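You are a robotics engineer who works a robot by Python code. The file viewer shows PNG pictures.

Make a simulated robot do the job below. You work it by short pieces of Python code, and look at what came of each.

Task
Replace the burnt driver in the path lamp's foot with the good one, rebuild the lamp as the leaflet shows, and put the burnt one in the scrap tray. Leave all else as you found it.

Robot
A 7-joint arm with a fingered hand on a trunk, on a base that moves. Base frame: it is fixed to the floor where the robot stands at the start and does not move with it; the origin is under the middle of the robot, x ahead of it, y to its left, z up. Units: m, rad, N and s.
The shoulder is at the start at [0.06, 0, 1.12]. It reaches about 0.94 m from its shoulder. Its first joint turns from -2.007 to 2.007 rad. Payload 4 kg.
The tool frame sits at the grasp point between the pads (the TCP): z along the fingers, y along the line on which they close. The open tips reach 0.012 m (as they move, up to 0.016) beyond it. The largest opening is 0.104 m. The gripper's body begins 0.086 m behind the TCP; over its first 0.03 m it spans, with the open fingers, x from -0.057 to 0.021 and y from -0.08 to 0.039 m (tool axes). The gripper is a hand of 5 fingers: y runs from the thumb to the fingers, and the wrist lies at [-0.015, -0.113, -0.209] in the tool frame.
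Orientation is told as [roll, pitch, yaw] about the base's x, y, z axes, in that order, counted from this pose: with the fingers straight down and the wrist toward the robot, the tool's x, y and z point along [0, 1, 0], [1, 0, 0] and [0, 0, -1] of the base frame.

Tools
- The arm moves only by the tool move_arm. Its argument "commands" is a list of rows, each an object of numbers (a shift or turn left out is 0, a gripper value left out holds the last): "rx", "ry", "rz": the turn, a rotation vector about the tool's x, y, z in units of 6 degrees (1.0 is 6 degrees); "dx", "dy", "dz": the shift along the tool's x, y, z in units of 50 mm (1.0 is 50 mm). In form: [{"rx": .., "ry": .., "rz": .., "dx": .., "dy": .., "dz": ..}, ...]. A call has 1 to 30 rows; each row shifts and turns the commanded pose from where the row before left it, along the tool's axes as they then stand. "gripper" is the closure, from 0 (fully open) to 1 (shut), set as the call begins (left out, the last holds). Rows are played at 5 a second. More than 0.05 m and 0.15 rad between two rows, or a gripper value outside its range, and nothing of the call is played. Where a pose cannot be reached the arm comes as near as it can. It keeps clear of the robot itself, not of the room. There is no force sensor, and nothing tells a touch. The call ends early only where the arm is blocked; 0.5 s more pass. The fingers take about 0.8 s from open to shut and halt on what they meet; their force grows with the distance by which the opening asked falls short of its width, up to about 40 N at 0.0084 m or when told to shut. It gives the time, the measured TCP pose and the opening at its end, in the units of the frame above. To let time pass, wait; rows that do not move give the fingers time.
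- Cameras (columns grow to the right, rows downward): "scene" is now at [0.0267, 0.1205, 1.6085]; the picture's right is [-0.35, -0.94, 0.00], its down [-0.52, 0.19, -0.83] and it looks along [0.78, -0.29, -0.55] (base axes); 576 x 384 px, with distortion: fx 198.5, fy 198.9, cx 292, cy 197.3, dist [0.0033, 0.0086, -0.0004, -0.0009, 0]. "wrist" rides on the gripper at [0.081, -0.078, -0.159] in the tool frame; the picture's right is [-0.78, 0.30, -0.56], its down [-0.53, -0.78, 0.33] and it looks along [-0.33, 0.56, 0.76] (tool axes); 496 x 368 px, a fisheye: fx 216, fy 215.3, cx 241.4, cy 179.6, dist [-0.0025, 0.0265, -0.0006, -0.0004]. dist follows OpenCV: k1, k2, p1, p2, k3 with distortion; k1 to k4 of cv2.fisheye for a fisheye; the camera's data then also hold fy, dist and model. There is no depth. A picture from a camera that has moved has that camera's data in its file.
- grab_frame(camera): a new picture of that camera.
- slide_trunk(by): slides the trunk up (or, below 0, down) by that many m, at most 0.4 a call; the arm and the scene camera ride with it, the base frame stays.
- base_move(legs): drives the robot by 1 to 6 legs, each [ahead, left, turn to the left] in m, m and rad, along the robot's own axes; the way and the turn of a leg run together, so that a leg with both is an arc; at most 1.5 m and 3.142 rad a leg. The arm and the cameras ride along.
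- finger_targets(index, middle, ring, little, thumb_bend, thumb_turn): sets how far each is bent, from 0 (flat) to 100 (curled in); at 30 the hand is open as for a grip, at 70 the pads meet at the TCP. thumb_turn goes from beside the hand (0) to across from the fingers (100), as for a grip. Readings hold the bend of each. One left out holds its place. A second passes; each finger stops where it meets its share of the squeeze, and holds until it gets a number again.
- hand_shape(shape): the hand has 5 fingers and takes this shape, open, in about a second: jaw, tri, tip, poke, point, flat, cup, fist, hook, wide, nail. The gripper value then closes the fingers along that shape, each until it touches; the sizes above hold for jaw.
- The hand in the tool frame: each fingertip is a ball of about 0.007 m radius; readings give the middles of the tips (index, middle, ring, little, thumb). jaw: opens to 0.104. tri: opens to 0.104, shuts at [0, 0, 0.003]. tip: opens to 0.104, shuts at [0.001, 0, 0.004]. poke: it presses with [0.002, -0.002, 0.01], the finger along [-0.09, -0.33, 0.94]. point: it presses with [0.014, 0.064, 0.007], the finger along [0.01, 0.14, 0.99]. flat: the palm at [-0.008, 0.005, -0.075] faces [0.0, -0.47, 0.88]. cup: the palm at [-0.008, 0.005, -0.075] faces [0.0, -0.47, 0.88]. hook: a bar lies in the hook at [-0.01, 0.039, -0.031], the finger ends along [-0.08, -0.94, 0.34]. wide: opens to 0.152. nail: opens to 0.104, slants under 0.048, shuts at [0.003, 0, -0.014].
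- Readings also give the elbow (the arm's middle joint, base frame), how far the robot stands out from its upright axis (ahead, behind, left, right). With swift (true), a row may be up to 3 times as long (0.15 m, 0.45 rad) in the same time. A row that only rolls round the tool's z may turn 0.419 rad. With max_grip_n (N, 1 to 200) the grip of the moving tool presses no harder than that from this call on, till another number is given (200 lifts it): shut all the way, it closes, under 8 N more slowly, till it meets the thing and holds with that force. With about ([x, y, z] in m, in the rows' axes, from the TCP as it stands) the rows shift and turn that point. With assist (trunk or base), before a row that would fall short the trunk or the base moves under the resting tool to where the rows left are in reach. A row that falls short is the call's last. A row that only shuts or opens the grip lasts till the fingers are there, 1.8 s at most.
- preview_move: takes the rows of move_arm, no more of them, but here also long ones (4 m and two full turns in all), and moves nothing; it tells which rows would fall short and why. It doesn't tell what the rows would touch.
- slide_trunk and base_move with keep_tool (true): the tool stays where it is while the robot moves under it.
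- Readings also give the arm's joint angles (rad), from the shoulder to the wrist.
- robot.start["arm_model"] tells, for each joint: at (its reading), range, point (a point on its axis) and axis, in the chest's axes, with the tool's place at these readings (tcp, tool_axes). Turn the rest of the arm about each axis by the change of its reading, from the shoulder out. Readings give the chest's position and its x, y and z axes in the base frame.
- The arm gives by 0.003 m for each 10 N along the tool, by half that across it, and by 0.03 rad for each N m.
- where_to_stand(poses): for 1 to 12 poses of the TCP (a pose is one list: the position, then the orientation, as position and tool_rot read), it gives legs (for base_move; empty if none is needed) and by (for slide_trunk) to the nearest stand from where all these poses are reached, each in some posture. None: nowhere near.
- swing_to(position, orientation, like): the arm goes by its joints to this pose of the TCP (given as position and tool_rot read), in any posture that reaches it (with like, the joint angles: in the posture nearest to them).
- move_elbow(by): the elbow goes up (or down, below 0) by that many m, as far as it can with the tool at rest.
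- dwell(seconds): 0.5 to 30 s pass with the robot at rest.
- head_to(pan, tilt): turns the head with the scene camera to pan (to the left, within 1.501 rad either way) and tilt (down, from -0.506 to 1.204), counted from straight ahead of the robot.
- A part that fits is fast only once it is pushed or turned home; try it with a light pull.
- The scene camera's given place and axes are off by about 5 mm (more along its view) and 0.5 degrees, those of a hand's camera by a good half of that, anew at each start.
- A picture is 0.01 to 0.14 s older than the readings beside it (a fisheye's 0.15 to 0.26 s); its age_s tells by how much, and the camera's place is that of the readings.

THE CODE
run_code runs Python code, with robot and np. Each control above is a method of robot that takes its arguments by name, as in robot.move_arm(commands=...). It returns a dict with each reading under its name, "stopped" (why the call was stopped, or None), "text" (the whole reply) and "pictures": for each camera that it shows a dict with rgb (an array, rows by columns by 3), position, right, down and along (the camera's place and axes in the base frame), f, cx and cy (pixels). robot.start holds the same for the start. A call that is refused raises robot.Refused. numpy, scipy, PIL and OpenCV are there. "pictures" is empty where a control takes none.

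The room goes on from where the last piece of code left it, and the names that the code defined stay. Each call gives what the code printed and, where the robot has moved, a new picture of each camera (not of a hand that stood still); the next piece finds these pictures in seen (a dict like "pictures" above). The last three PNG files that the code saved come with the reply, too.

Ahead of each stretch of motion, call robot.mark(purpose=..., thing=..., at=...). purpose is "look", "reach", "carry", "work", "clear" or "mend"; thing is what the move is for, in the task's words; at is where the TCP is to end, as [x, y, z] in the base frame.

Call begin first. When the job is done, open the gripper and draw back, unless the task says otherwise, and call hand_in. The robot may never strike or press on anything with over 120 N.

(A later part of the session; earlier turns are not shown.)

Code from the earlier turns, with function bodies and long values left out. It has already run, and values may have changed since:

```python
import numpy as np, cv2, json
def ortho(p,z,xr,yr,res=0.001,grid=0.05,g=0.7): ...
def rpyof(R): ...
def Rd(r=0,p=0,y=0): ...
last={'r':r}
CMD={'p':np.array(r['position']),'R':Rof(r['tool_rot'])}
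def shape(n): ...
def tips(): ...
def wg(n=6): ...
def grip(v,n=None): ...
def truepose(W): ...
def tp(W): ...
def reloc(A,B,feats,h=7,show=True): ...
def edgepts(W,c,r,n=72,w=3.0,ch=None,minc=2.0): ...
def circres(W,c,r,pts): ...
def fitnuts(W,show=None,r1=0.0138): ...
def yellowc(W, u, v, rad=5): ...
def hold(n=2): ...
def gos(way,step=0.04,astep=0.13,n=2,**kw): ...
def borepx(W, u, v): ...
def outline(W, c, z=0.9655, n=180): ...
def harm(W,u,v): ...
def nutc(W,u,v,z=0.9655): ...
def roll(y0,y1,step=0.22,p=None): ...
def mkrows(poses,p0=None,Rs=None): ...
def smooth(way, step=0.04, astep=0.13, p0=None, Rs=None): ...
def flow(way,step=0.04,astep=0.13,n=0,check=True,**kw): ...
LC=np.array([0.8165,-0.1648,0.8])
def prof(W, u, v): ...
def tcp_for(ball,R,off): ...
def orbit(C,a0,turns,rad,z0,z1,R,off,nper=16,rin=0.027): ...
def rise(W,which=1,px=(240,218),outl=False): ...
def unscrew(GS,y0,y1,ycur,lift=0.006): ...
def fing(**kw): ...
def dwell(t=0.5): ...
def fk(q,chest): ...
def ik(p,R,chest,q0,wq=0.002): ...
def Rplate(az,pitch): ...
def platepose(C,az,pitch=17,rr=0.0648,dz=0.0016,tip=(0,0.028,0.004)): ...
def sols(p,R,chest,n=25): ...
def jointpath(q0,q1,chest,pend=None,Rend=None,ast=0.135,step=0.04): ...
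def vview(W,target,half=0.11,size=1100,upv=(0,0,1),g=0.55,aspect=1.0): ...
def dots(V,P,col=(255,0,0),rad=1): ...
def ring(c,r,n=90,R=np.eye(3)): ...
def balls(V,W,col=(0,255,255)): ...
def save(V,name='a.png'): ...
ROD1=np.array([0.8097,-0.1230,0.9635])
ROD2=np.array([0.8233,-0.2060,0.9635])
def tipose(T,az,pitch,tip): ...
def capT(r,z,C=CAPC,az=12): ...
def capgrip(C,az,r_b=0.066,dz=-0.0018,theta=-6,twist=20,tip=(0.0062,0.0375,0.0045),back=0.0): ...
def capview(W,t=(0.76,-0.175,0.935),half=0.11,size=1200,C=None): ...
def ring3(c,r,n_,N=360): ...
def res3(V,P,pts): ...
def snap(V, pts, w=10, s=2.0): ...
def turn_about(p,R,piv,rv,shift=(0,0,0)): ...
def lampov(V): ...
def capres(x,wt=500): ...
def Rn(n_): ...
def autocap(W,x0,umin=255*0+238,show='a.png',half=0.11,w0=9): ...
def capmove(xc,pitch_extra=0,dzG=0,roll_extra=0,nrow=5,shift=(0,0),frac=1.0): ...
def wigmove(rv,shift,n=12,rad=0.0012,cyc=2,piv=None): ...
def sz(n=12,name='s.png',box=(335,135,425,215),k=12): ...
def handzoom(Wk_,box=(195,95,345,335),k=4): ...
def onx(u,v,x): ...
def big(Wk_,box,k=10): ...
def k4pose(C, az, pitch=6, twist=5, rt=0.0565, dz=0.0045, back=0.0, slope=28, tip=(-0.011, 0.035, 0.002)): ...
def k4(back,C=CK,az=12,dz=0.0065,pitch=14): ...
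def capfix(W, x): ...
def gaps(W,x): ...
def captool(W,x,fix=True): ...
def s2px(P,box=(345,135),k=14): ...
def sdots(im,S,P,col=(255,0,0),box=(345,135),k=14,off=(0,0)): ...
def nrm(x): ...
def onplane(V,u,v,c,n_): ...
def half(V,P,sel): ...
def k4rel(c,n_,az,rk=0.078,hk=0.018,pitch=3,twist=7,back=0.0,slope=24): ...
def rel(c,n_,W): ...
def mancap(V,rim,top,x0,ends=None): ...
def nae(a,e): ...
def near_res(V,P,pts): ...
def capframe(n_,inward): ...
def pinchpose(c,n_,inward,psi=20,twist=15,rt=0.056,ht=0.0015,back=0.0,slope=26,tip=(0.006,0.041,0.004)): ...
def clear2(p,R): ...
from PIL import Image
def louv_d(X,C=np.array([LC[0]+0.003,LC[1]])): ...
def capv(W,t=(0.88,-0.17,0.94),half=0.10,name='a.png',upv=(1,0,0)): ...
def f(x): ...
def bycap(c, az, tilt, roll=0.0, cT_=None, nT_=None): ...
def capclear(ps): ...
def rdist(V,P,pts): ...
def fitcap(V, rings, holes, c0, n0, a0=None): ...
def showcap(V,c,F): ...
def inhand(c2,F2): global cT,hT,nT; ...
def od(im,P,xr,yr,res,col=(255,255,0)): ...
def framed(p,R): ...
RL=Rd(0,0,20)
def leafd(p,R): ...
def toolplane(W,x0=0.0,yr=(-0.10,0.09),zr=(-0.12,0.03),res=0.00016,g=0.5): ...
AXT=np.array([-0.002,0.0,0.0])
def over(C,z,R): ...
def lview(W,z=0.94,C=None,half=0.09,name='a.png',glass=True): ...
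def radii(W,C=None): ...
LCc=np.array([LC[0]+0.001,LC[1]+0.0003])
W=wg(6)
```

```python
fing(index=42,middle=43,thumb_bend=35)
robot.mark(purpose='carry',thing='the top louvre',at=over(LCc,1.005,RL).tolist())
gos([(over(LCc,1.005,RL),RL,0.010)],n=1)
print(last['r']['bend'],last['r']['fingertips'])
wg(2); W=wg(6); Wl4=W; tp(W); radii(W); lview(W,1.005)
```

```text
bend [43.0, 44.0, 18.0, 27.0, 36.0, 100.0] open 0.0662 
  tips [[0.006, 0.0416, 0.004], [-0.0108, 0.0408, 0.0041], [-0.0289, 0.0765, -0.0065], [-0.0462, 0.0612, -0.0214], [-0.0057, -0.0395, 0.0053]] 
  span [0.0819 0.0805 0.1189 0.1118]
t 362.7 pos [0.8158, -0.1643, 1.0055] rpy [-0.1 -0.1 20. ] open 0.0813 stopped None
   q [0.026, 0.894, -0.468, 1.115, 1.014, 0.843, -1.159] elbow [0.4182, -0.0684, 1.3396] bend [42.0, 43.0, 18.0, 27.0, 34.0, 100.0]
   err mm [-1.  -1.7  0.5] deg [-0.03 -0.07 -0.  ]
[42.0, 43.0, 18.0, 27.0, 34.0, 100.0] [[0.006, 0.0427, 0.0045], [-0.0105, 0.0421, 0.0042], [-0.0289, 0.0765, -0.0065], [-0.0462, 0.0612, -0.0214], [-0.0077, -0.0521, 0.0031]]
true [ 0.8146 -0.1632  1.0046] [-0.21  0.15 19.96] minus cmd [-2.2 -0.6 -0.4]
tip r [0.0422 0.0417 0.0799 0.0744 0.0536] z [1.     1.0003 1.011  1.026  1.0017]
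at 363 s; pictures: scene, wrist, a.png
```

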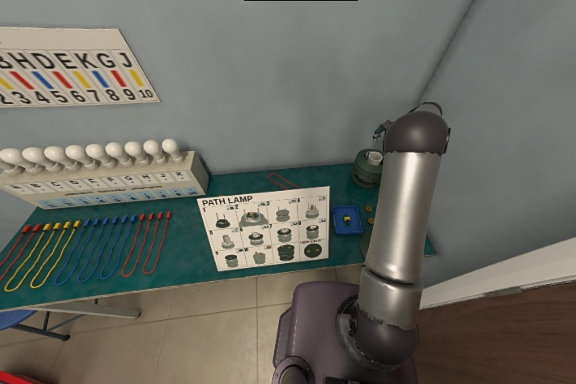

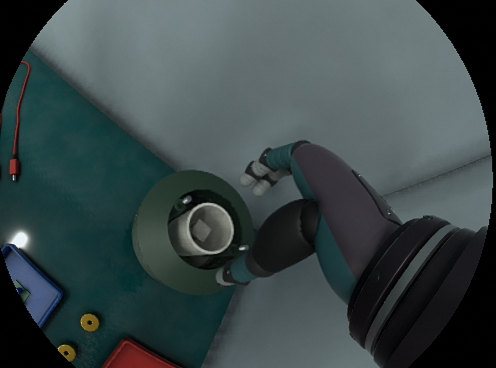

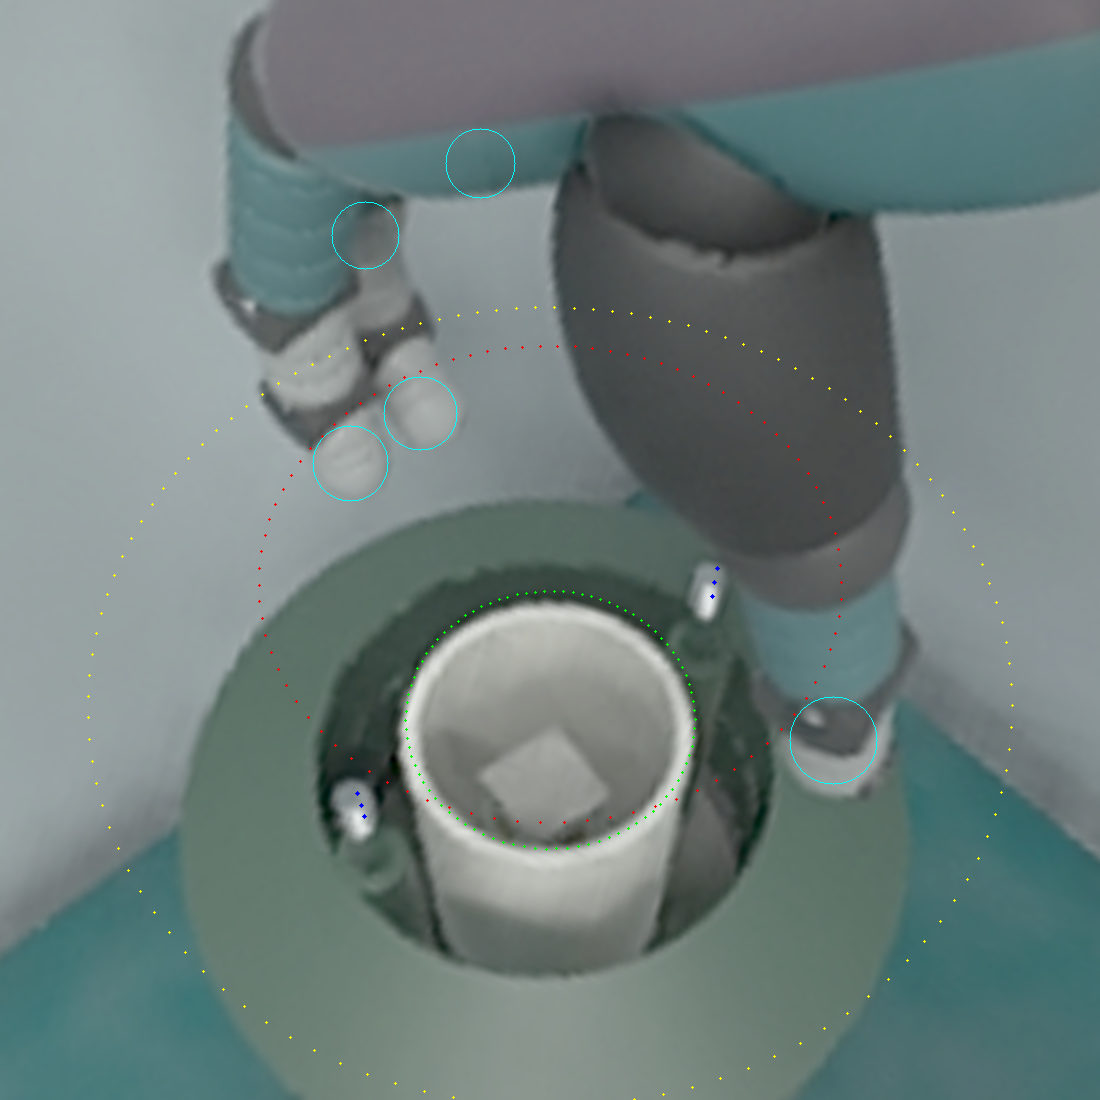

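```python
def lgrip(C,zi,yaw=9.5,pitch=27,dr=0.0,dz=0.0,ftip=(-0.0025,0.0275,0.0045)):
    # zi: height of the louvre's inner (lower) edge; finger ball centres 0.0375 from the axis
    R=Rd(0,-pitch,yaw); h=np.array([np.cos(np.radians(yaw)),np.sin(np.radians(yaw)),0])
    return np.array([C[0],C[1],zi+dz])-(0.0378+dr)*h-R@np.array(ftip),R
pg,Rg=lgrip(LCc,0.9355); print(pg.round(4))
robot.mark(purpose='mend',thing='the top louvre',at=pg.tolist())
fing(index=54,middle=54,ring=95,little=96,thumb_bend=46)
flow([(pg+[0.012,0.002,0.055],Rd(0,-20,12)),(pg+[0,0,0.02],Rg,0.02)],n=2,max_grip_n=20)
print(last['r']['bend'],last['r']['fingertips'])
wg(2); W=wg(6); Wl5=W; tp(W); radii(W); lview(W,0.9365,half=0.1)
```

```text
[ 0.7536 -0.1727  0.927 ]
bend [54.0, 54.0, 42.0, 52.0, 46.0, 100.0] open 0.0521 
  tips [[0.0059, 0.0277, 0.0039], [-0.0117, 0.0284, 0.0036], [-0.032, 0.0417, 0.0044], [-0.0504, 0.0308, -0.0127], [-0.0032, -0.0382, 0.0034]] 
  span [0.0665 0.0671 0.0849 0.0851]
t 366.2 pos [0.7547, -0.1713, 0.9486] rpy [  0.3 -27.    9.3] open 0.0524 stopped None
   q [0.255, 0.777, -0.148, 1.758, 2.265, 0.7, -2.541] elbow [0.3847, -0.123, 1.37] bend [54.0, 54.0, 84.0, 85.0, 47.0, 100.0]
   err mm [1.1 1.4 1.6] deg [ 0.3   0.06 -0.  ]
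[54.0, 54.0, 84.0, 85.0, 47.0, 100.0] [[0.0059, 0.0277, 0.0039], [-0.0117, 0.0284, 0.0036], [-0.0232, -0.0206, -0.0269], [-0.0307, -0.0178, -0.0365], [-0.0037, -0.0386, 0.0035]]
true [ 0.7546 -0.1722  0.9474] [  0.29 -26.94   9.34] minus cmd [1.  0.5 0.3]
tip r [0.0368 0.0364 0.095  0.0986 0.095 ] z [0.9564 0.957  0.9619 0.9717 0.9267]
at 366 s; pictures: scene, wrist, a.png
```

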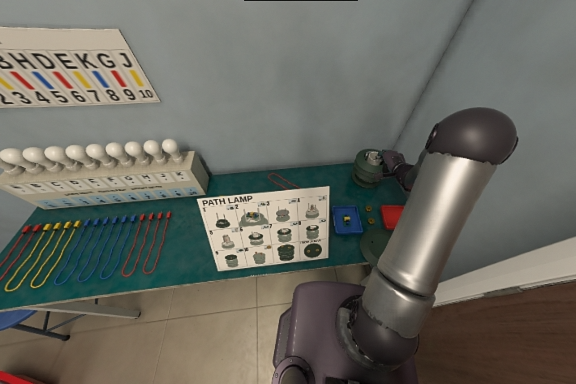

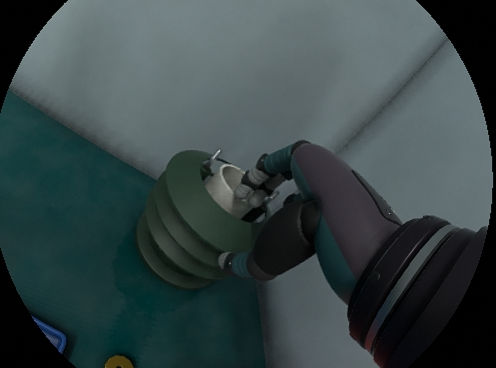

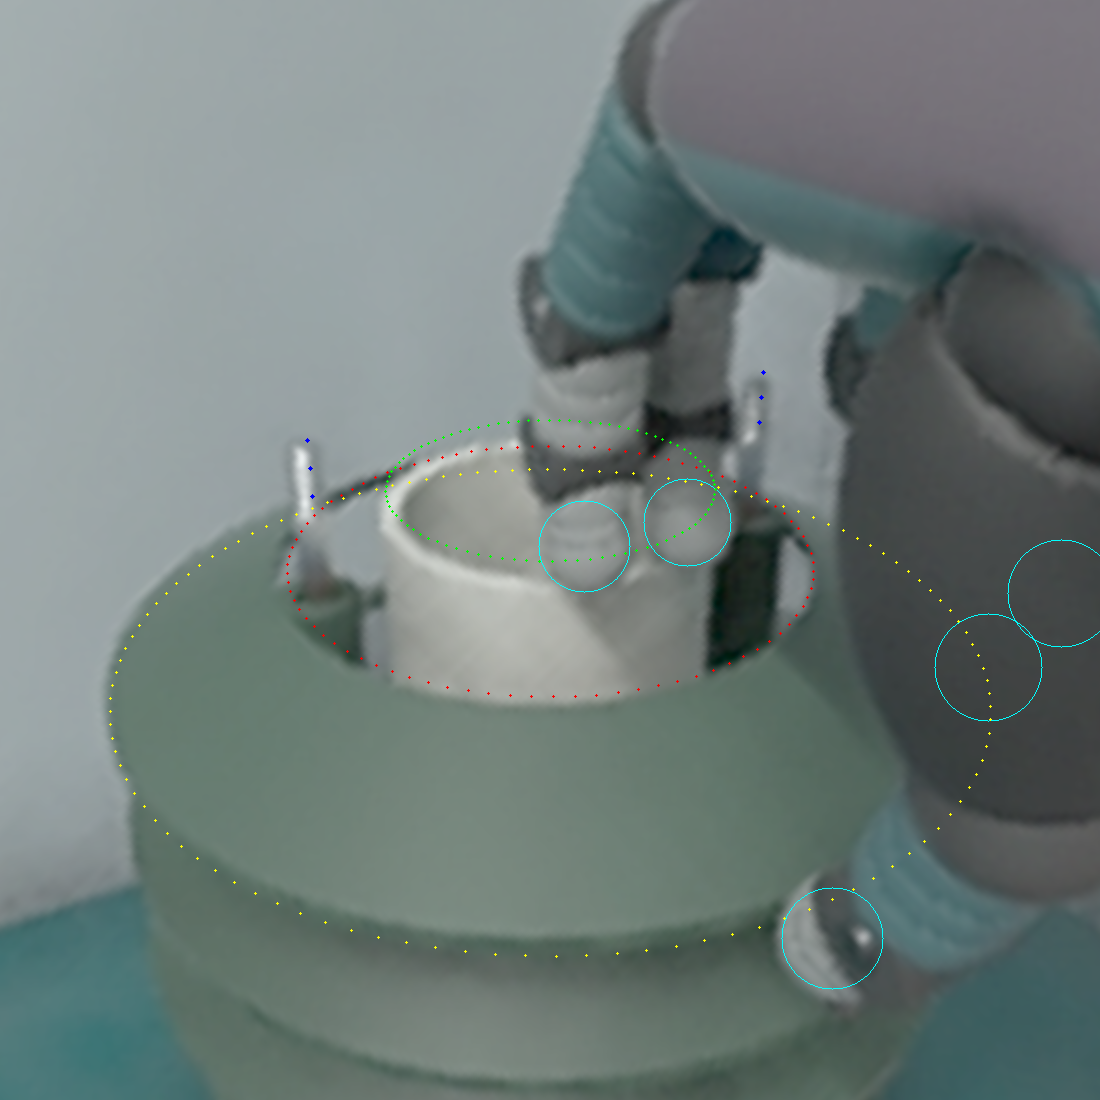

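```python
pg,Rg=lgrip(LCc,0.9335,dr=0.002,pitch=26.5)
robot.mark(purpose='reach',thing='the top louvre',at=pg.tolist())
gos([(pg+[0,0,0.012],Rg,0.01),(pg,Rg,0.006)],n=2)
wg(2); W=wg(4); tp(W); radii(W)
fing(index=66,middle=66,thumb_bend=68)
wg(2); W=wg(6); Wl6=W; tp(W); radii(W)
def lview(W,z=0.935,C=None,half=0.1,name='a.png',glass=True):
    C=LC if C is None else C
    V=vview(W,(C[0],C[1],z),half,1100,g=0.5,aspect=0.85); balls(V,W); dots(V,ring([C[0],C[1],z],0.0475),(255,0,0)); dots(V,ring([C[0],C[1],z-0.0168],0.08,120),(255,255,0))
    if glass: dots(V,ring([LC[0],LC[1],0.946],0.029),(0,255,0))
    dots(V,[[Rr[0],Rr[1],zz] for zz in (0.955,0.96,0.965) for Rr in (ROD1,ROD2)],(0,0,255),2); save(V,name); return V
lview(W,0.9353)
```

```text
t 367.8 pos [0.7522, -0.174, 0.9256] rpy [  0.3 -26.4   9.5] open 0.0524 stopped None
   q [0.253, 0.826, -0.157, 1.752, 2.297, 0.726, -2.576] elbow [0.3957, -0.1235, 1.3579] bend [54.0, 54.0, 91.0, 93.0, 47.0, 100.0]
   err mm [ 0.6 -1.   0.3] deg [0.24 0.13 0.08]
true [ 0.7525 -0.1726  0.9257] [  0.47 -26.38   9.29] minus cmd [0.9 0.4 0.5]
tip r [0.0389 0.0384 0.1032 0.1074 0.0975] z [0.9346 0.9351 0.9577 0.9668 0.9054]
bend [54.0, 54.0, 95.0, 96.0, 67.0, 100.0] open 0.0303 
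  tips [[0.0073, 0.0245, 0.0073], [-0.0124, 0.0253, 0.0084], [-0.0249, -0.0149, -0.0539], [-0.0336, -0.0127, -0.0611], [-0.0019, -0.0201, 0.0051]] 
  span [0.0456 0.0467 0.0635 0.0738]
true [ 0.7511 -0.1744  0.9237] [  0.33 -26.05   9.29] minus cmd [-0.4 -1.4 -1.5]
tip r [0.0417 0.0412 0.1058 0.1093 0.0819] z [0.928  0.9272 0.9655 0.9729 0.9103]
at 369 s; pictures: scene, wrist, a.png
```

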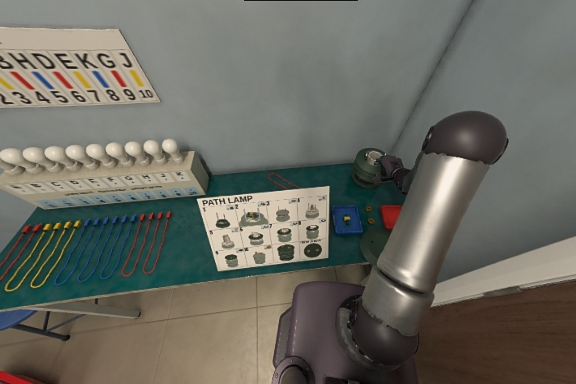

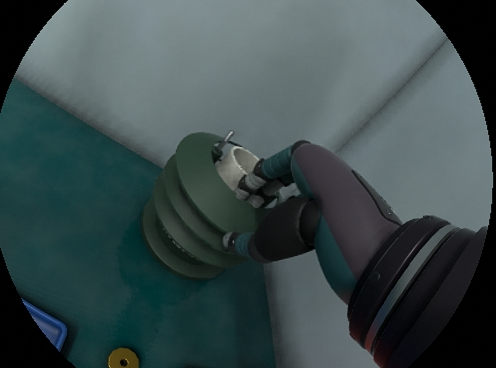

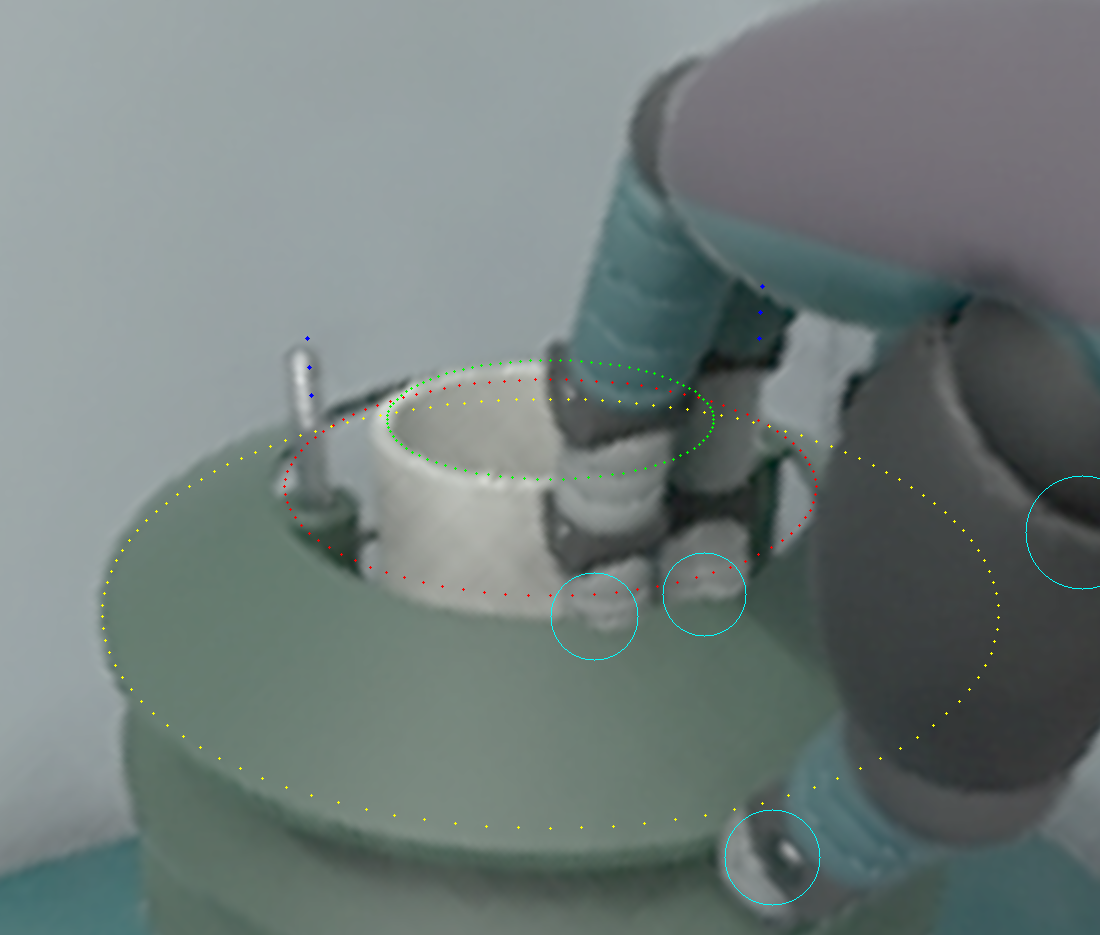

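```python
robot.mark(purpose='carry',thing='the top louvre',at=(pg+[0,0,0.07]).tolist())
gos([(pg+[0,0,0.02],Rg,0.005)],n=1)
print(last['r']['bend'],last['r']['fingertips'])
wg(2); W=wg(6); Wl7=W; tp(W); radii(W); V=lview(W,0.9525)
```

```text
t 370.4 pos [0.751, -0.1747, 0.9448] rpy [  0.1 -25.9   9.5] open 0.0303 stopped None
   q [0.255, 0.777, -0.155, 1.759, 2.243, 0.691, -2.524] elbow [0.3834, -0.1212, 1.3685] bend [54.0, 54.0, 95.0, 96.0, 68.0, 100.0]
   err mm [-0.6 -1.7 -0.5] deg [0.   0.61 0.06]
[54.0, 54.0, 95.0, 96.0, 68.0, 100.0] [[0.0073, 0.0245, 0.0073], [-0.0124, 0.0253, 0.0084], [-0.0249, -0.0149, -0.0539], [-0.0336, -0.0127, -0.0611], [-0.0019, -0.0201, 0.0051]]
true [ 0.7487 -0.174   0.9421] [  0.31 -25.89   9.44] minus cmd [-2.9 -1.1 -3.1]
tip r [0.0442 0.0432 0.1078 0.1111 0.0843] z [0.9463 0.9456 0.984  0.9914 0.9288]
at 370 s; pictures: scene, wrist, a.png
```

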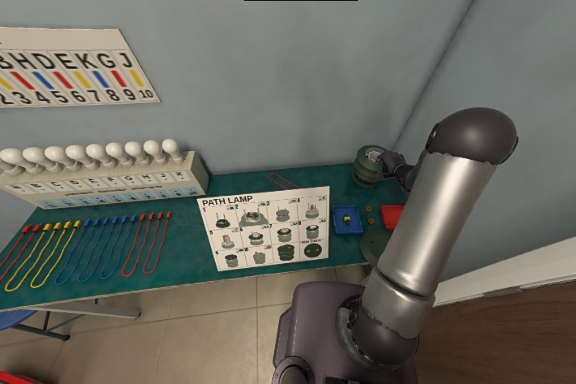

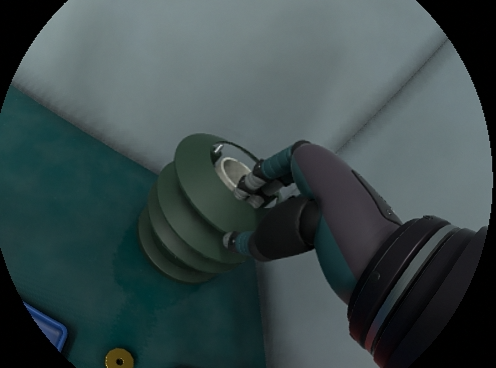

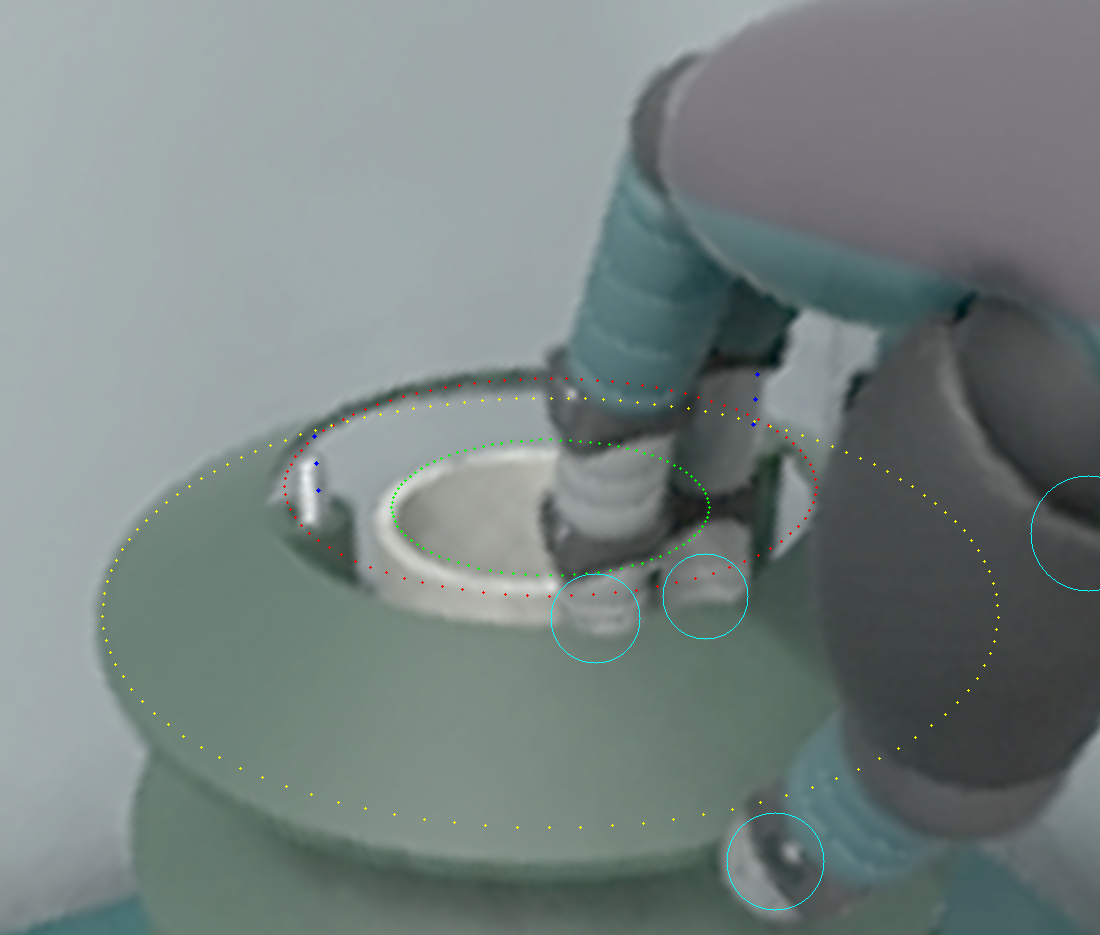

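```python
eyL=np.array([-np.sin(np.radians(9.5)),np.cos(np.radians(9.5)),0])
p1,R1=turn_about(pg+[0,0,0.02],Rg,[LCc[0],LCc[1],0.94],np.radians(3.5)*eyL)
print(np.degrees(rpyof(R1)).round(1),p1.round(4))
gos([(p1+[0,0,0.012],R1,0.006),(p1+[0,0,0.056],R1,0.009)],n=1)
print(last['r']['bend'],last['r']['fingertips'])
wg(2); W=wg(6); Wl8=W; pt,Rt_=tp(W); radii(W); V=lview(W,1.009)
```

```text
[ -0.  -23.    9.5] [ 0.752  -0.1729  0.9493]
t 372.6 pos [0.7519, -0.1733, 1.0049] rpy [  0.2 -23.2   9.6] open 0.0119 stopped None
   q [0.264, 0.63, -0.134, 1.735, 1.974, 0.555, -2.246] elbow [0.3437, -0.1107, 1.4029] bend [62.0, 61.0, 95.0, 96.0, 68.0, 100.0]
   err mm [-0.1 -0.4 -0.4] deg [ 0.24 -0.17  0.22]
[62.0, 61.0, 95.0, 96.0, 68.0, 100.0] [[0.0062, 0.0145, 0.0053], [-0.0118, 0.0168, 0.0065], [-0.0249, -0.0149, -0.0539], [-0.0336, -0.0127, -0.0611], [-0.0008, -0.0103, 0.0037]]
true [ 0.7513 -0.1739  1.0038] [  0.31 -23.29   9.52] minus cmd [-0.7 -1.  -1.5]
tip r [0.051  0.0488 0.1034 0.1065 0.0738] z [1.0047 1.0044 1.0473 1.0547 0.9963]
at 373 s; pictures: scene, wrist, a.png
```

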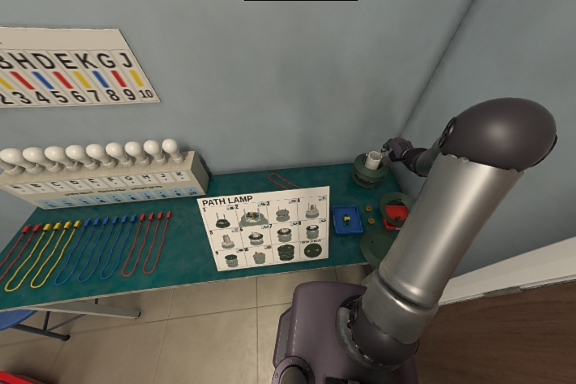

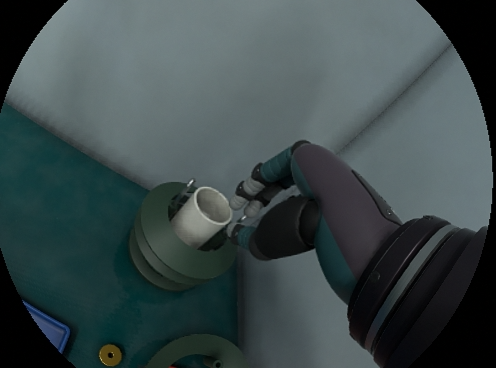

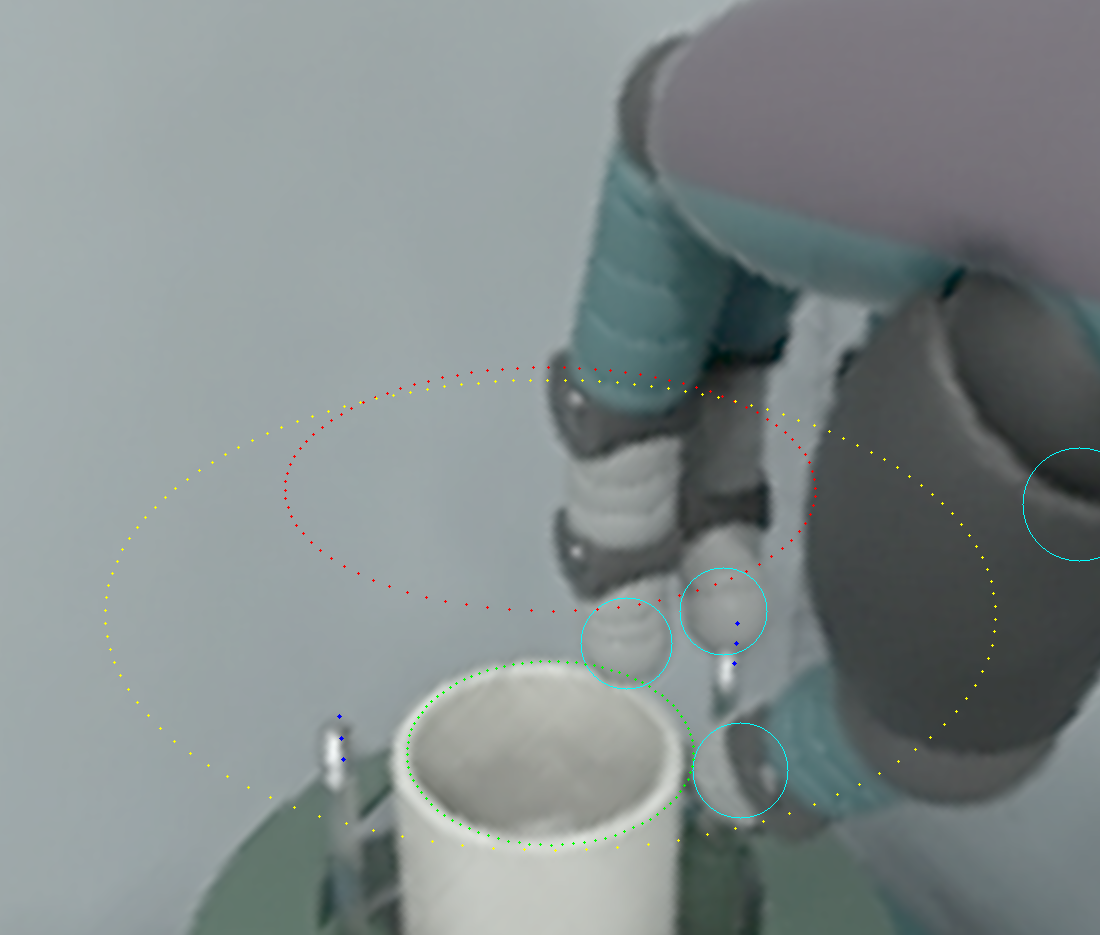

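```python
S=sz(14,'s.png',(345,160,435,260),11); Sm=S
Image.fromarray(ortho(Wl8,0.82,(0.5,0.85),(-0.42,-0.02),0.0004,0.05,0.5)).save('b.png')
V=vview(Wl8,(LC[0],LC[1],0.9),0.11,1100,g=0.5); lampov(V); dots(V,ring([LC[0],LC[1],0.946],0.029),(0,255,0)); save(V)
```

```text
at 373 s; pictures: s.png, b.png, a.png
```

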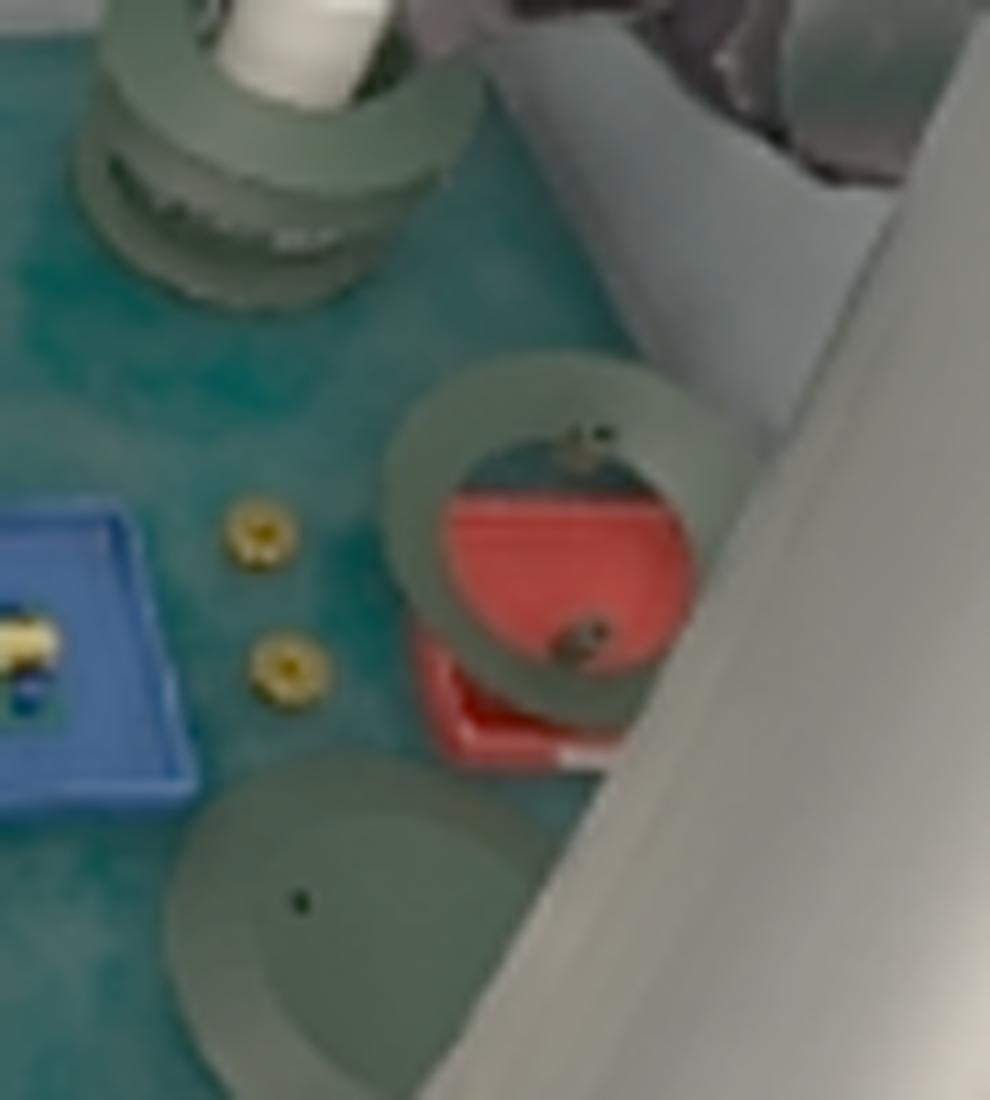

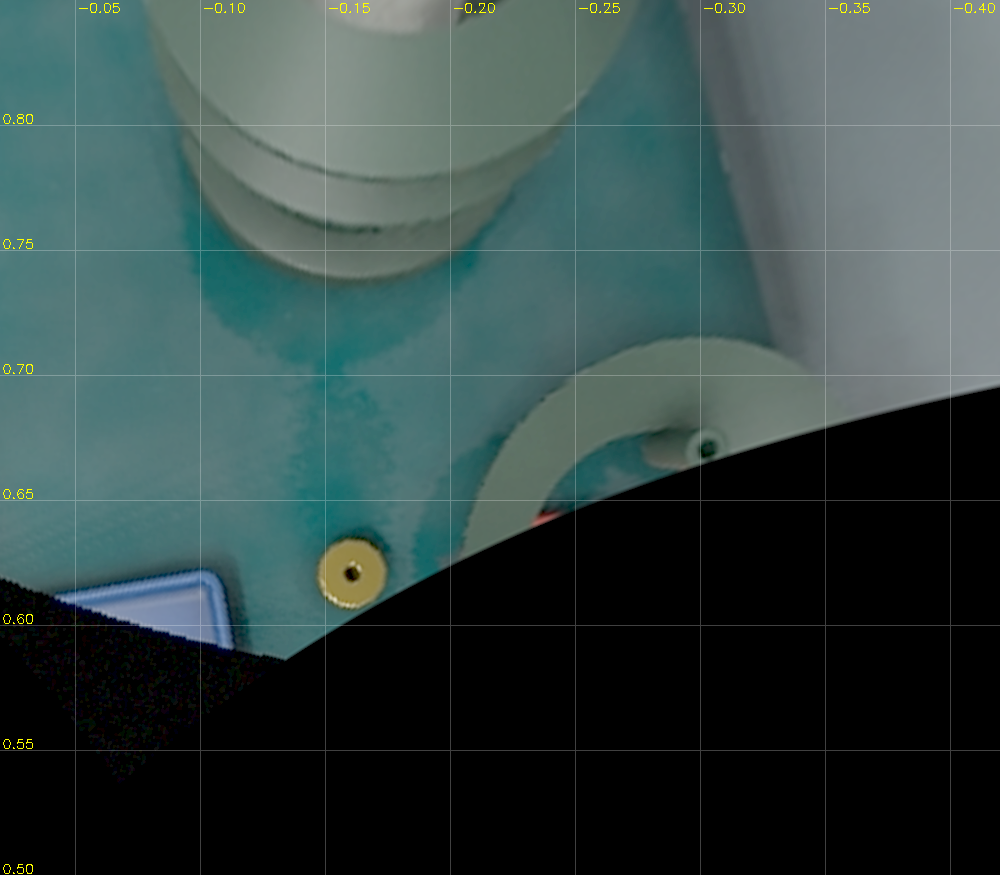

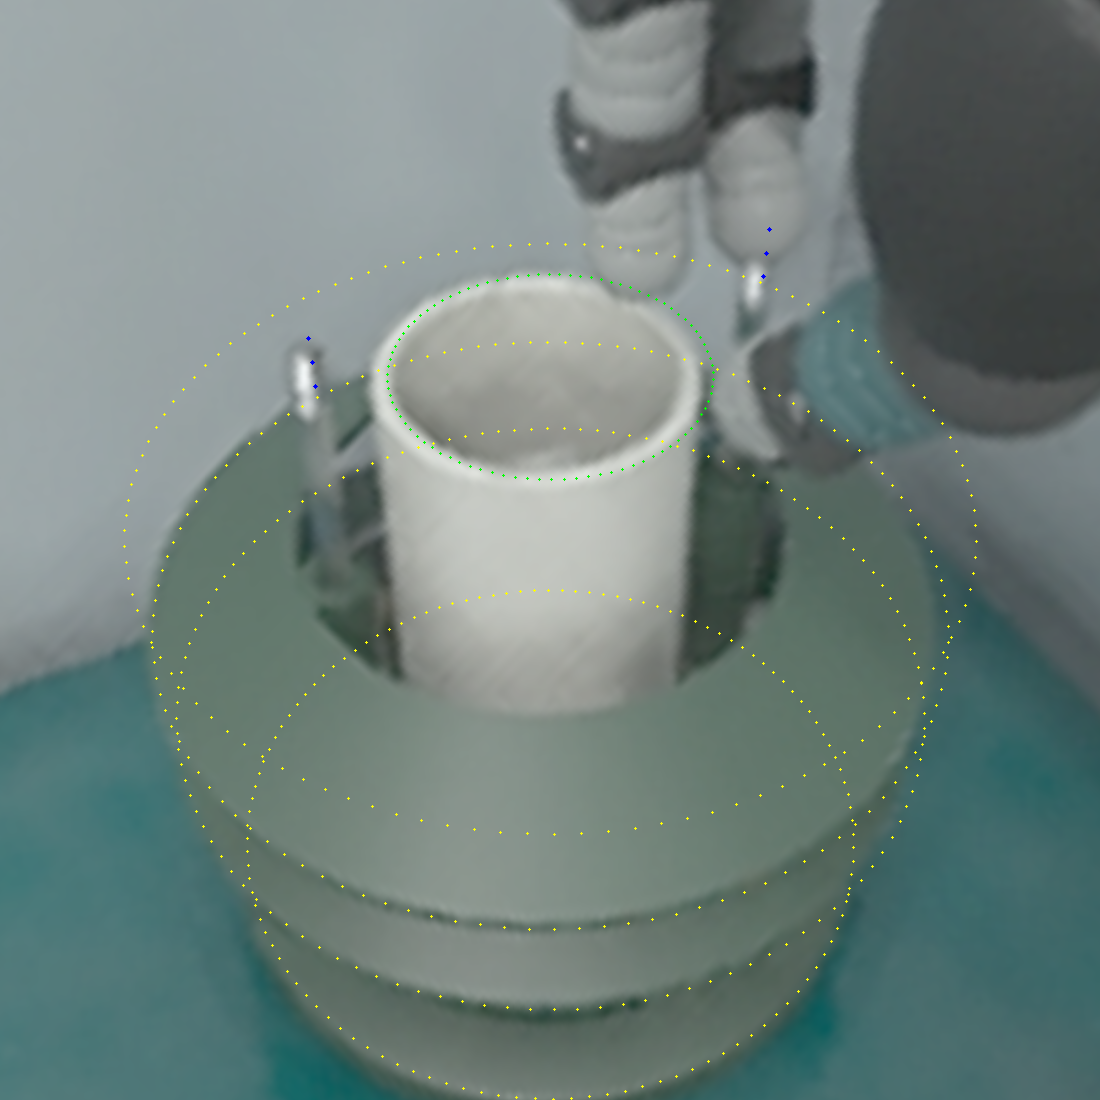

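```python
RG=Rd(0,0,12)
GC=np.array([LC[0]-0.0005,LC[1]+0.001])
pgl=over(GC,0.928,RG)
robot.mark(purpose='reach',thing='the glass tube',at=pgl.tolist())
shape('tri')
flow([(over(GC,1.0,RG)+[-0.012,0,0],Rd(0,-5,11)),(over(GC,0.975,RG),RG,0.02)],n=2,gripper=0.25,max_grip_n=8)
print(last['r']['bend'],last['r']['fingertips'])
wg(2); W=wg(6); Wg0=W; tp(W); radii(W); V=lview(W,0.9073)
```

```text
tri 0.1029 [31.0, 31.0, 95.0, 96.0, 30.0, 98.0] [[0.0079, 0.0573, 0.0042], [-0.0097, 0.0569, 0.0052], [-0.0242, -0.0096, -0.054], [-0.0357, -0.0089, -0.0615], [0.0011, -0.0597, 0.0024]]
t 375.5 pos [0.8151, -0.1627, 0.9763] rpy [ 0.1 -0.2 12. ] open 0.0774 stopped None
   q [0.017, 0.897, -0.421, 1.192, 0.99, 0.684, -1.065] elbow [0.4214, -0.0632, 1.3388] bend [40.0, 40.0, 95.0, 96.0, 41.0, 99.0]
   err mm [-0.5 -0.9  1.3] deg [ 0.09 -0.16  0.03]
[40.0, 40.0, 95.0, 96.0, 41.0, 99.0] [[0.0091, 0.0464, 0.0043], [-0.0088, 0.0463, 0.0036], [-0.0243, -0.0079, -0.0547], [-0.0365, -0.0077, -0.0621], [0.0, -0.0465, 0.003]]
true [ 0.8138 -0.1617  0.9754] [ 0.06 -0.15 11.94] minus cmd [-1.8  0.1  0.4]
tip r [0.0462 0.0446 0.0231 0.0344 0.0486] z [0.9713 0.9719 1.0301 1.0375 0.9723]
at 376 s; pictures: scene, wrist, a.png
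```

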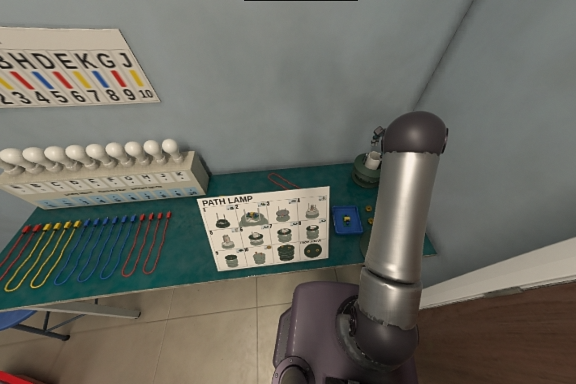

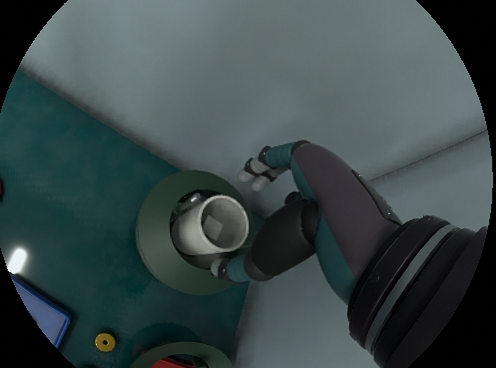

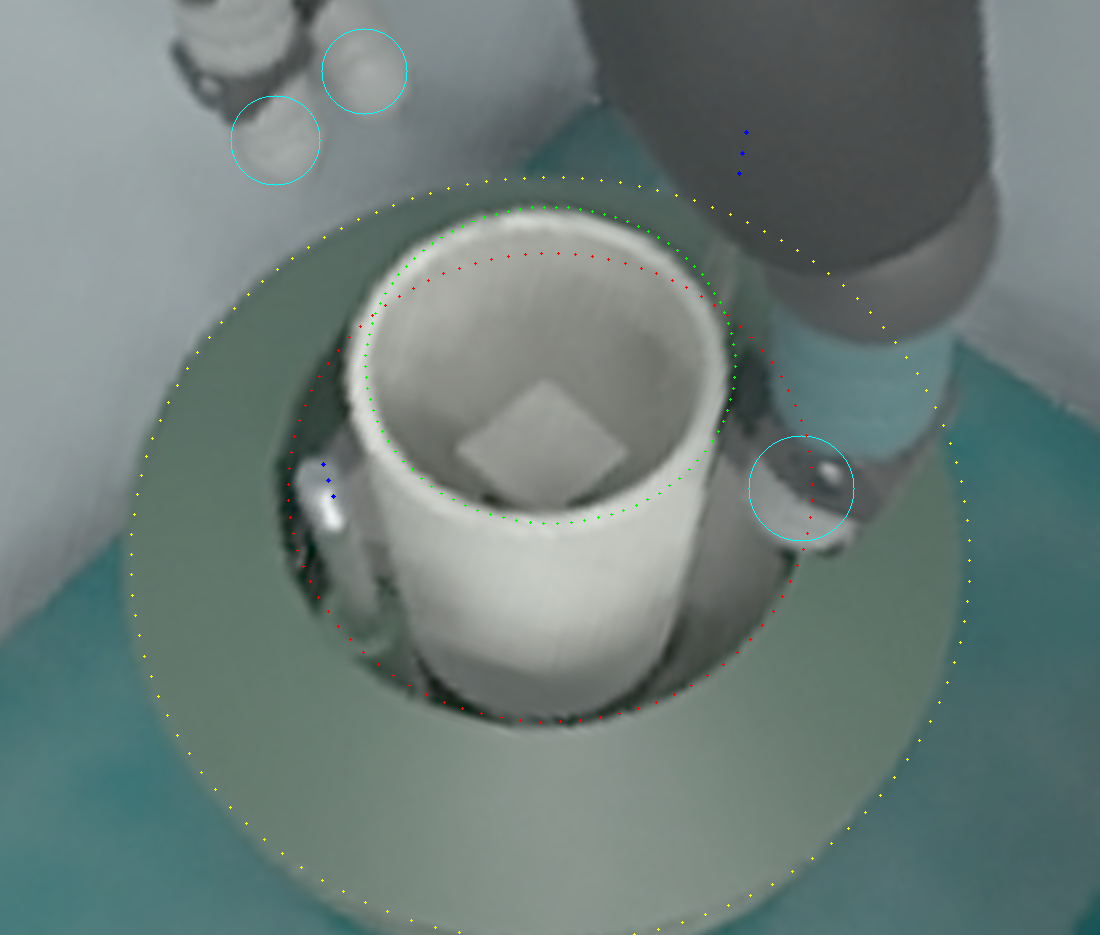

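```python
GC=np.array([LC[0]+0.0005,LC[1]+0.0012])
pgl=np.array([GC[0],GC[1],0.9345])
gos([(pgl+[0,0,0.012],RG,0.02),(pgl,RG,0.012)],n=1)
grip(1.0,8)
robot.mark(purpose='carry',thing='the glass tube',at=[0.815,0.0,0.88])
gos([(pgl+[0,0,0.015],RG,0.006)],n=1); tips()
wg(2); W=wg(6); Wg1=W; tp(W); radii(W); V=lview(W,0.9073)
```

```text
t 376.6 pos [0.8171, -0.1642, 0.9355] rpy [ 0.1 -0.2 12.1] open 0.0774 stopped None
   q [0.051, 0.955, -0.361, 1.201, 1.03, 0.616, -1.136] elbow [0.4346, -0.073, 1.3207] bend [40.0, 40.0, 95.0, 96.0, 41.0, 99.0]
   err mm [ 0.1 -0.6  1. ] deg [ 0.1  -0.21  0.15]
t 378.5 pos [0.8171, -0.1643, 0.9354] rpy [ 0.1 -0.2 12. ] open 0.0517 stopped None
   q [0.051, 0.955, -0.361, 1.201, 1.03, 0.616, -1.136] elbow [0.4346, -0.073, 1.3207] bend [50.0, 50.0, 99.0, 100.0, 50.0, 100.0]
tips [[0.0088, 0.0332, 0.0043], [-0.0084, 0.0333, 0.0039], [-0.0252, -0.0071, -0.0612], [-0.0357, -0.0075, -0.0668], [0.0002, -0.0338, 0.0025]] open 0.0517
t 379.5 pos [0.8165, -0.164, 0.95] rpy [ 0.1 -0.2 12.1] open 0.0514 stopped None
   q [0.044, 0.934, -0.375, 1.196, 1.009, 0.639, -1.108] elbow [0.4287, -0.0739, 1.3298] bend [50.0, 50.0, 100.0, 100.0, 50.0, 100.0]
   err mm [-0.5 -0.4  0.5] deg [ 0.09 -0.16  0.15]
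tips [[0.0088, 0.0332, 0.0043], [-0.0084, 0.0333, 0.0039], [-0.0245, -0.005, -0.0642], [-0.037, -0.0049, -0.0707], [0.0007, -0.0348, 0.0028]] open 0.0514
true [ 0.8145 -0.1633  0.9481] [ 0.21 -0.11 11.97] minus cmd [-2.5  0.3 -1.4]
tip r [0.0334 0.0323 0.0238 0.036  0.0365] z [0.9439 0.9442 1.0122 1.0186 0.9452]
at 380 s; pictures: scene, wrist, a.png
```

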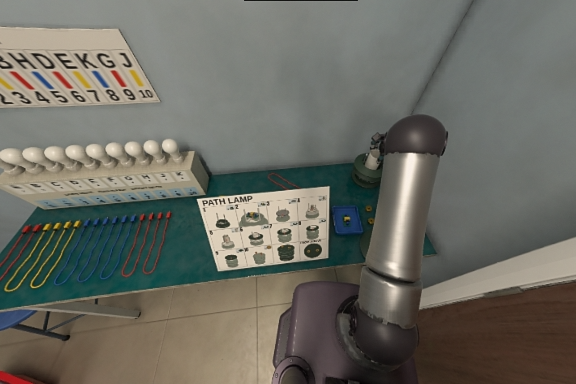

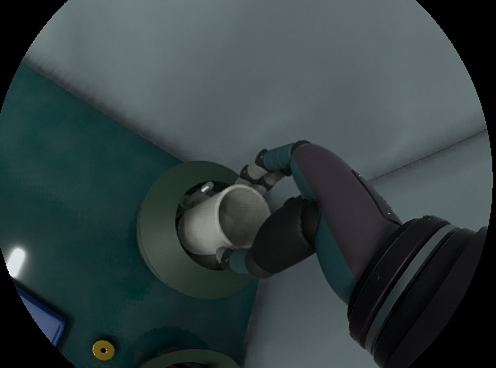

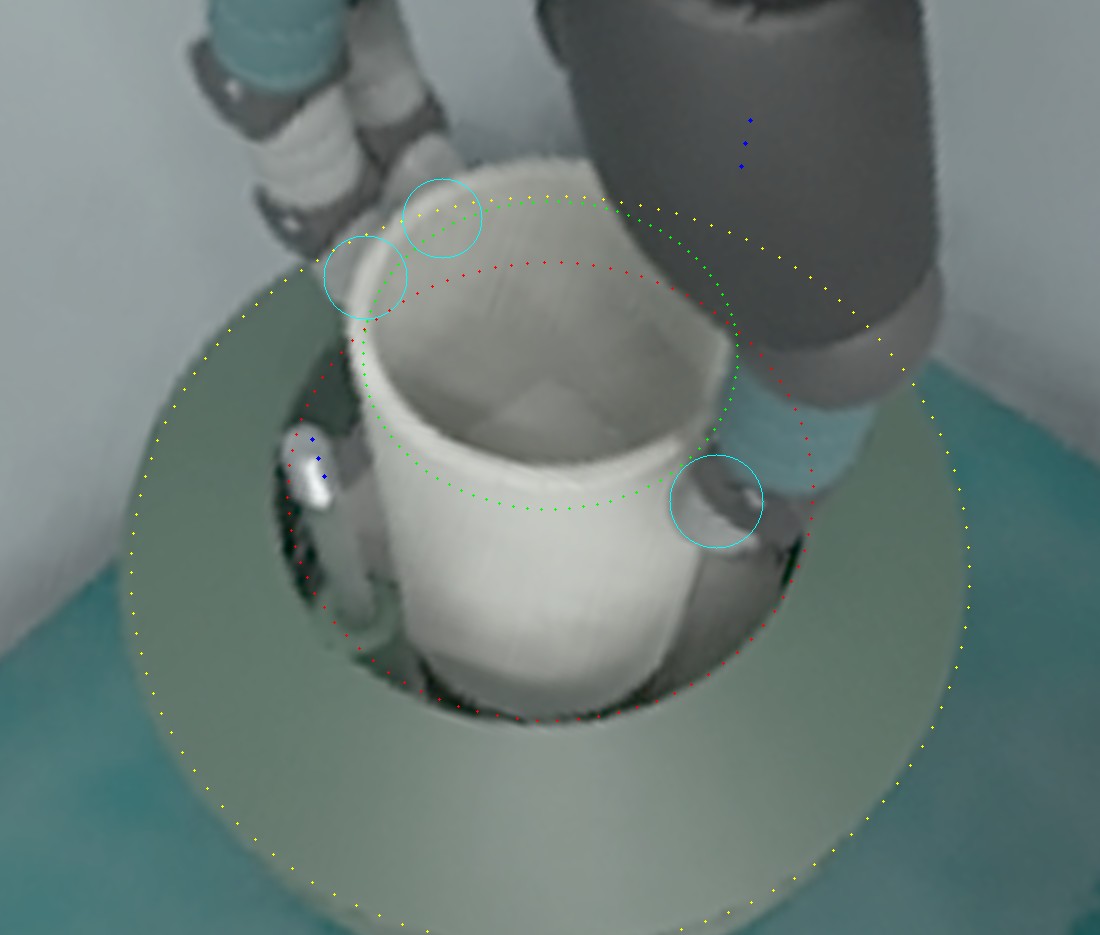

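```python
CG=np.array([0.813,0.002])
flow([(pgl+[0,0,0.06],RG,0.015),(pgl+[0,0,0.115],RG,0.025),([0.815,-0.11,1.07],RG,0.03),([CG[0],CG[1]-0.012,1.01],RG,0.035),([CG[0],CG[1],0.905],RG,0.03)],n=1); tips()
wg(2); W=wg(6); Wg2=W; pt,Rt_=tp(W)
V=vview(W,(CG[0],CG[1],0.86),0.09,1100,g=0.5); balls(V,W)
for z in (0.012,-0.0795): dots(V,ring(pt+[0,0,z],0.028),(0,255,0))
dots(V,ring([CG[0],CG[1],0.8],0.028),(255,255,0)); save(V)
S=sz(10,'s.png',(305,130,405,205),11)
```

```text
t 383.1 pos [0.8143, 0.0026, 0.9033] rpy [ 0.1 -0.2 12. ] open 0.0514 stopped None
   q [-0.253, 0.958, -0.358, 1.304, 0.991, 0.4, -0.902] elbow [0.424, 0.0135, 1.3211] bend [50.0, 50.0, 100.0, 100.0, 50.0, 100.0]
   err mm [ 1.3  0.6 -1.7] deg [ 0.1  -0.21  0.03]
tips [[0.0088, 0.0332, 0.0043], [-0.0084, 0.0333, 0.0039], [-0.0245, -0.005, -0.0642], [-0.037, -0.0049, -0.0707], [0.0007, -0.0348, 0.0028]] open 0.0514
true [0.8116 0.0023 0.9031] [ 0.11 -0.16 11.94] minus cmd [-1.4  0.3 -1.9]
at 383 s; pictures: scene, wrist, a.png, s.png
```

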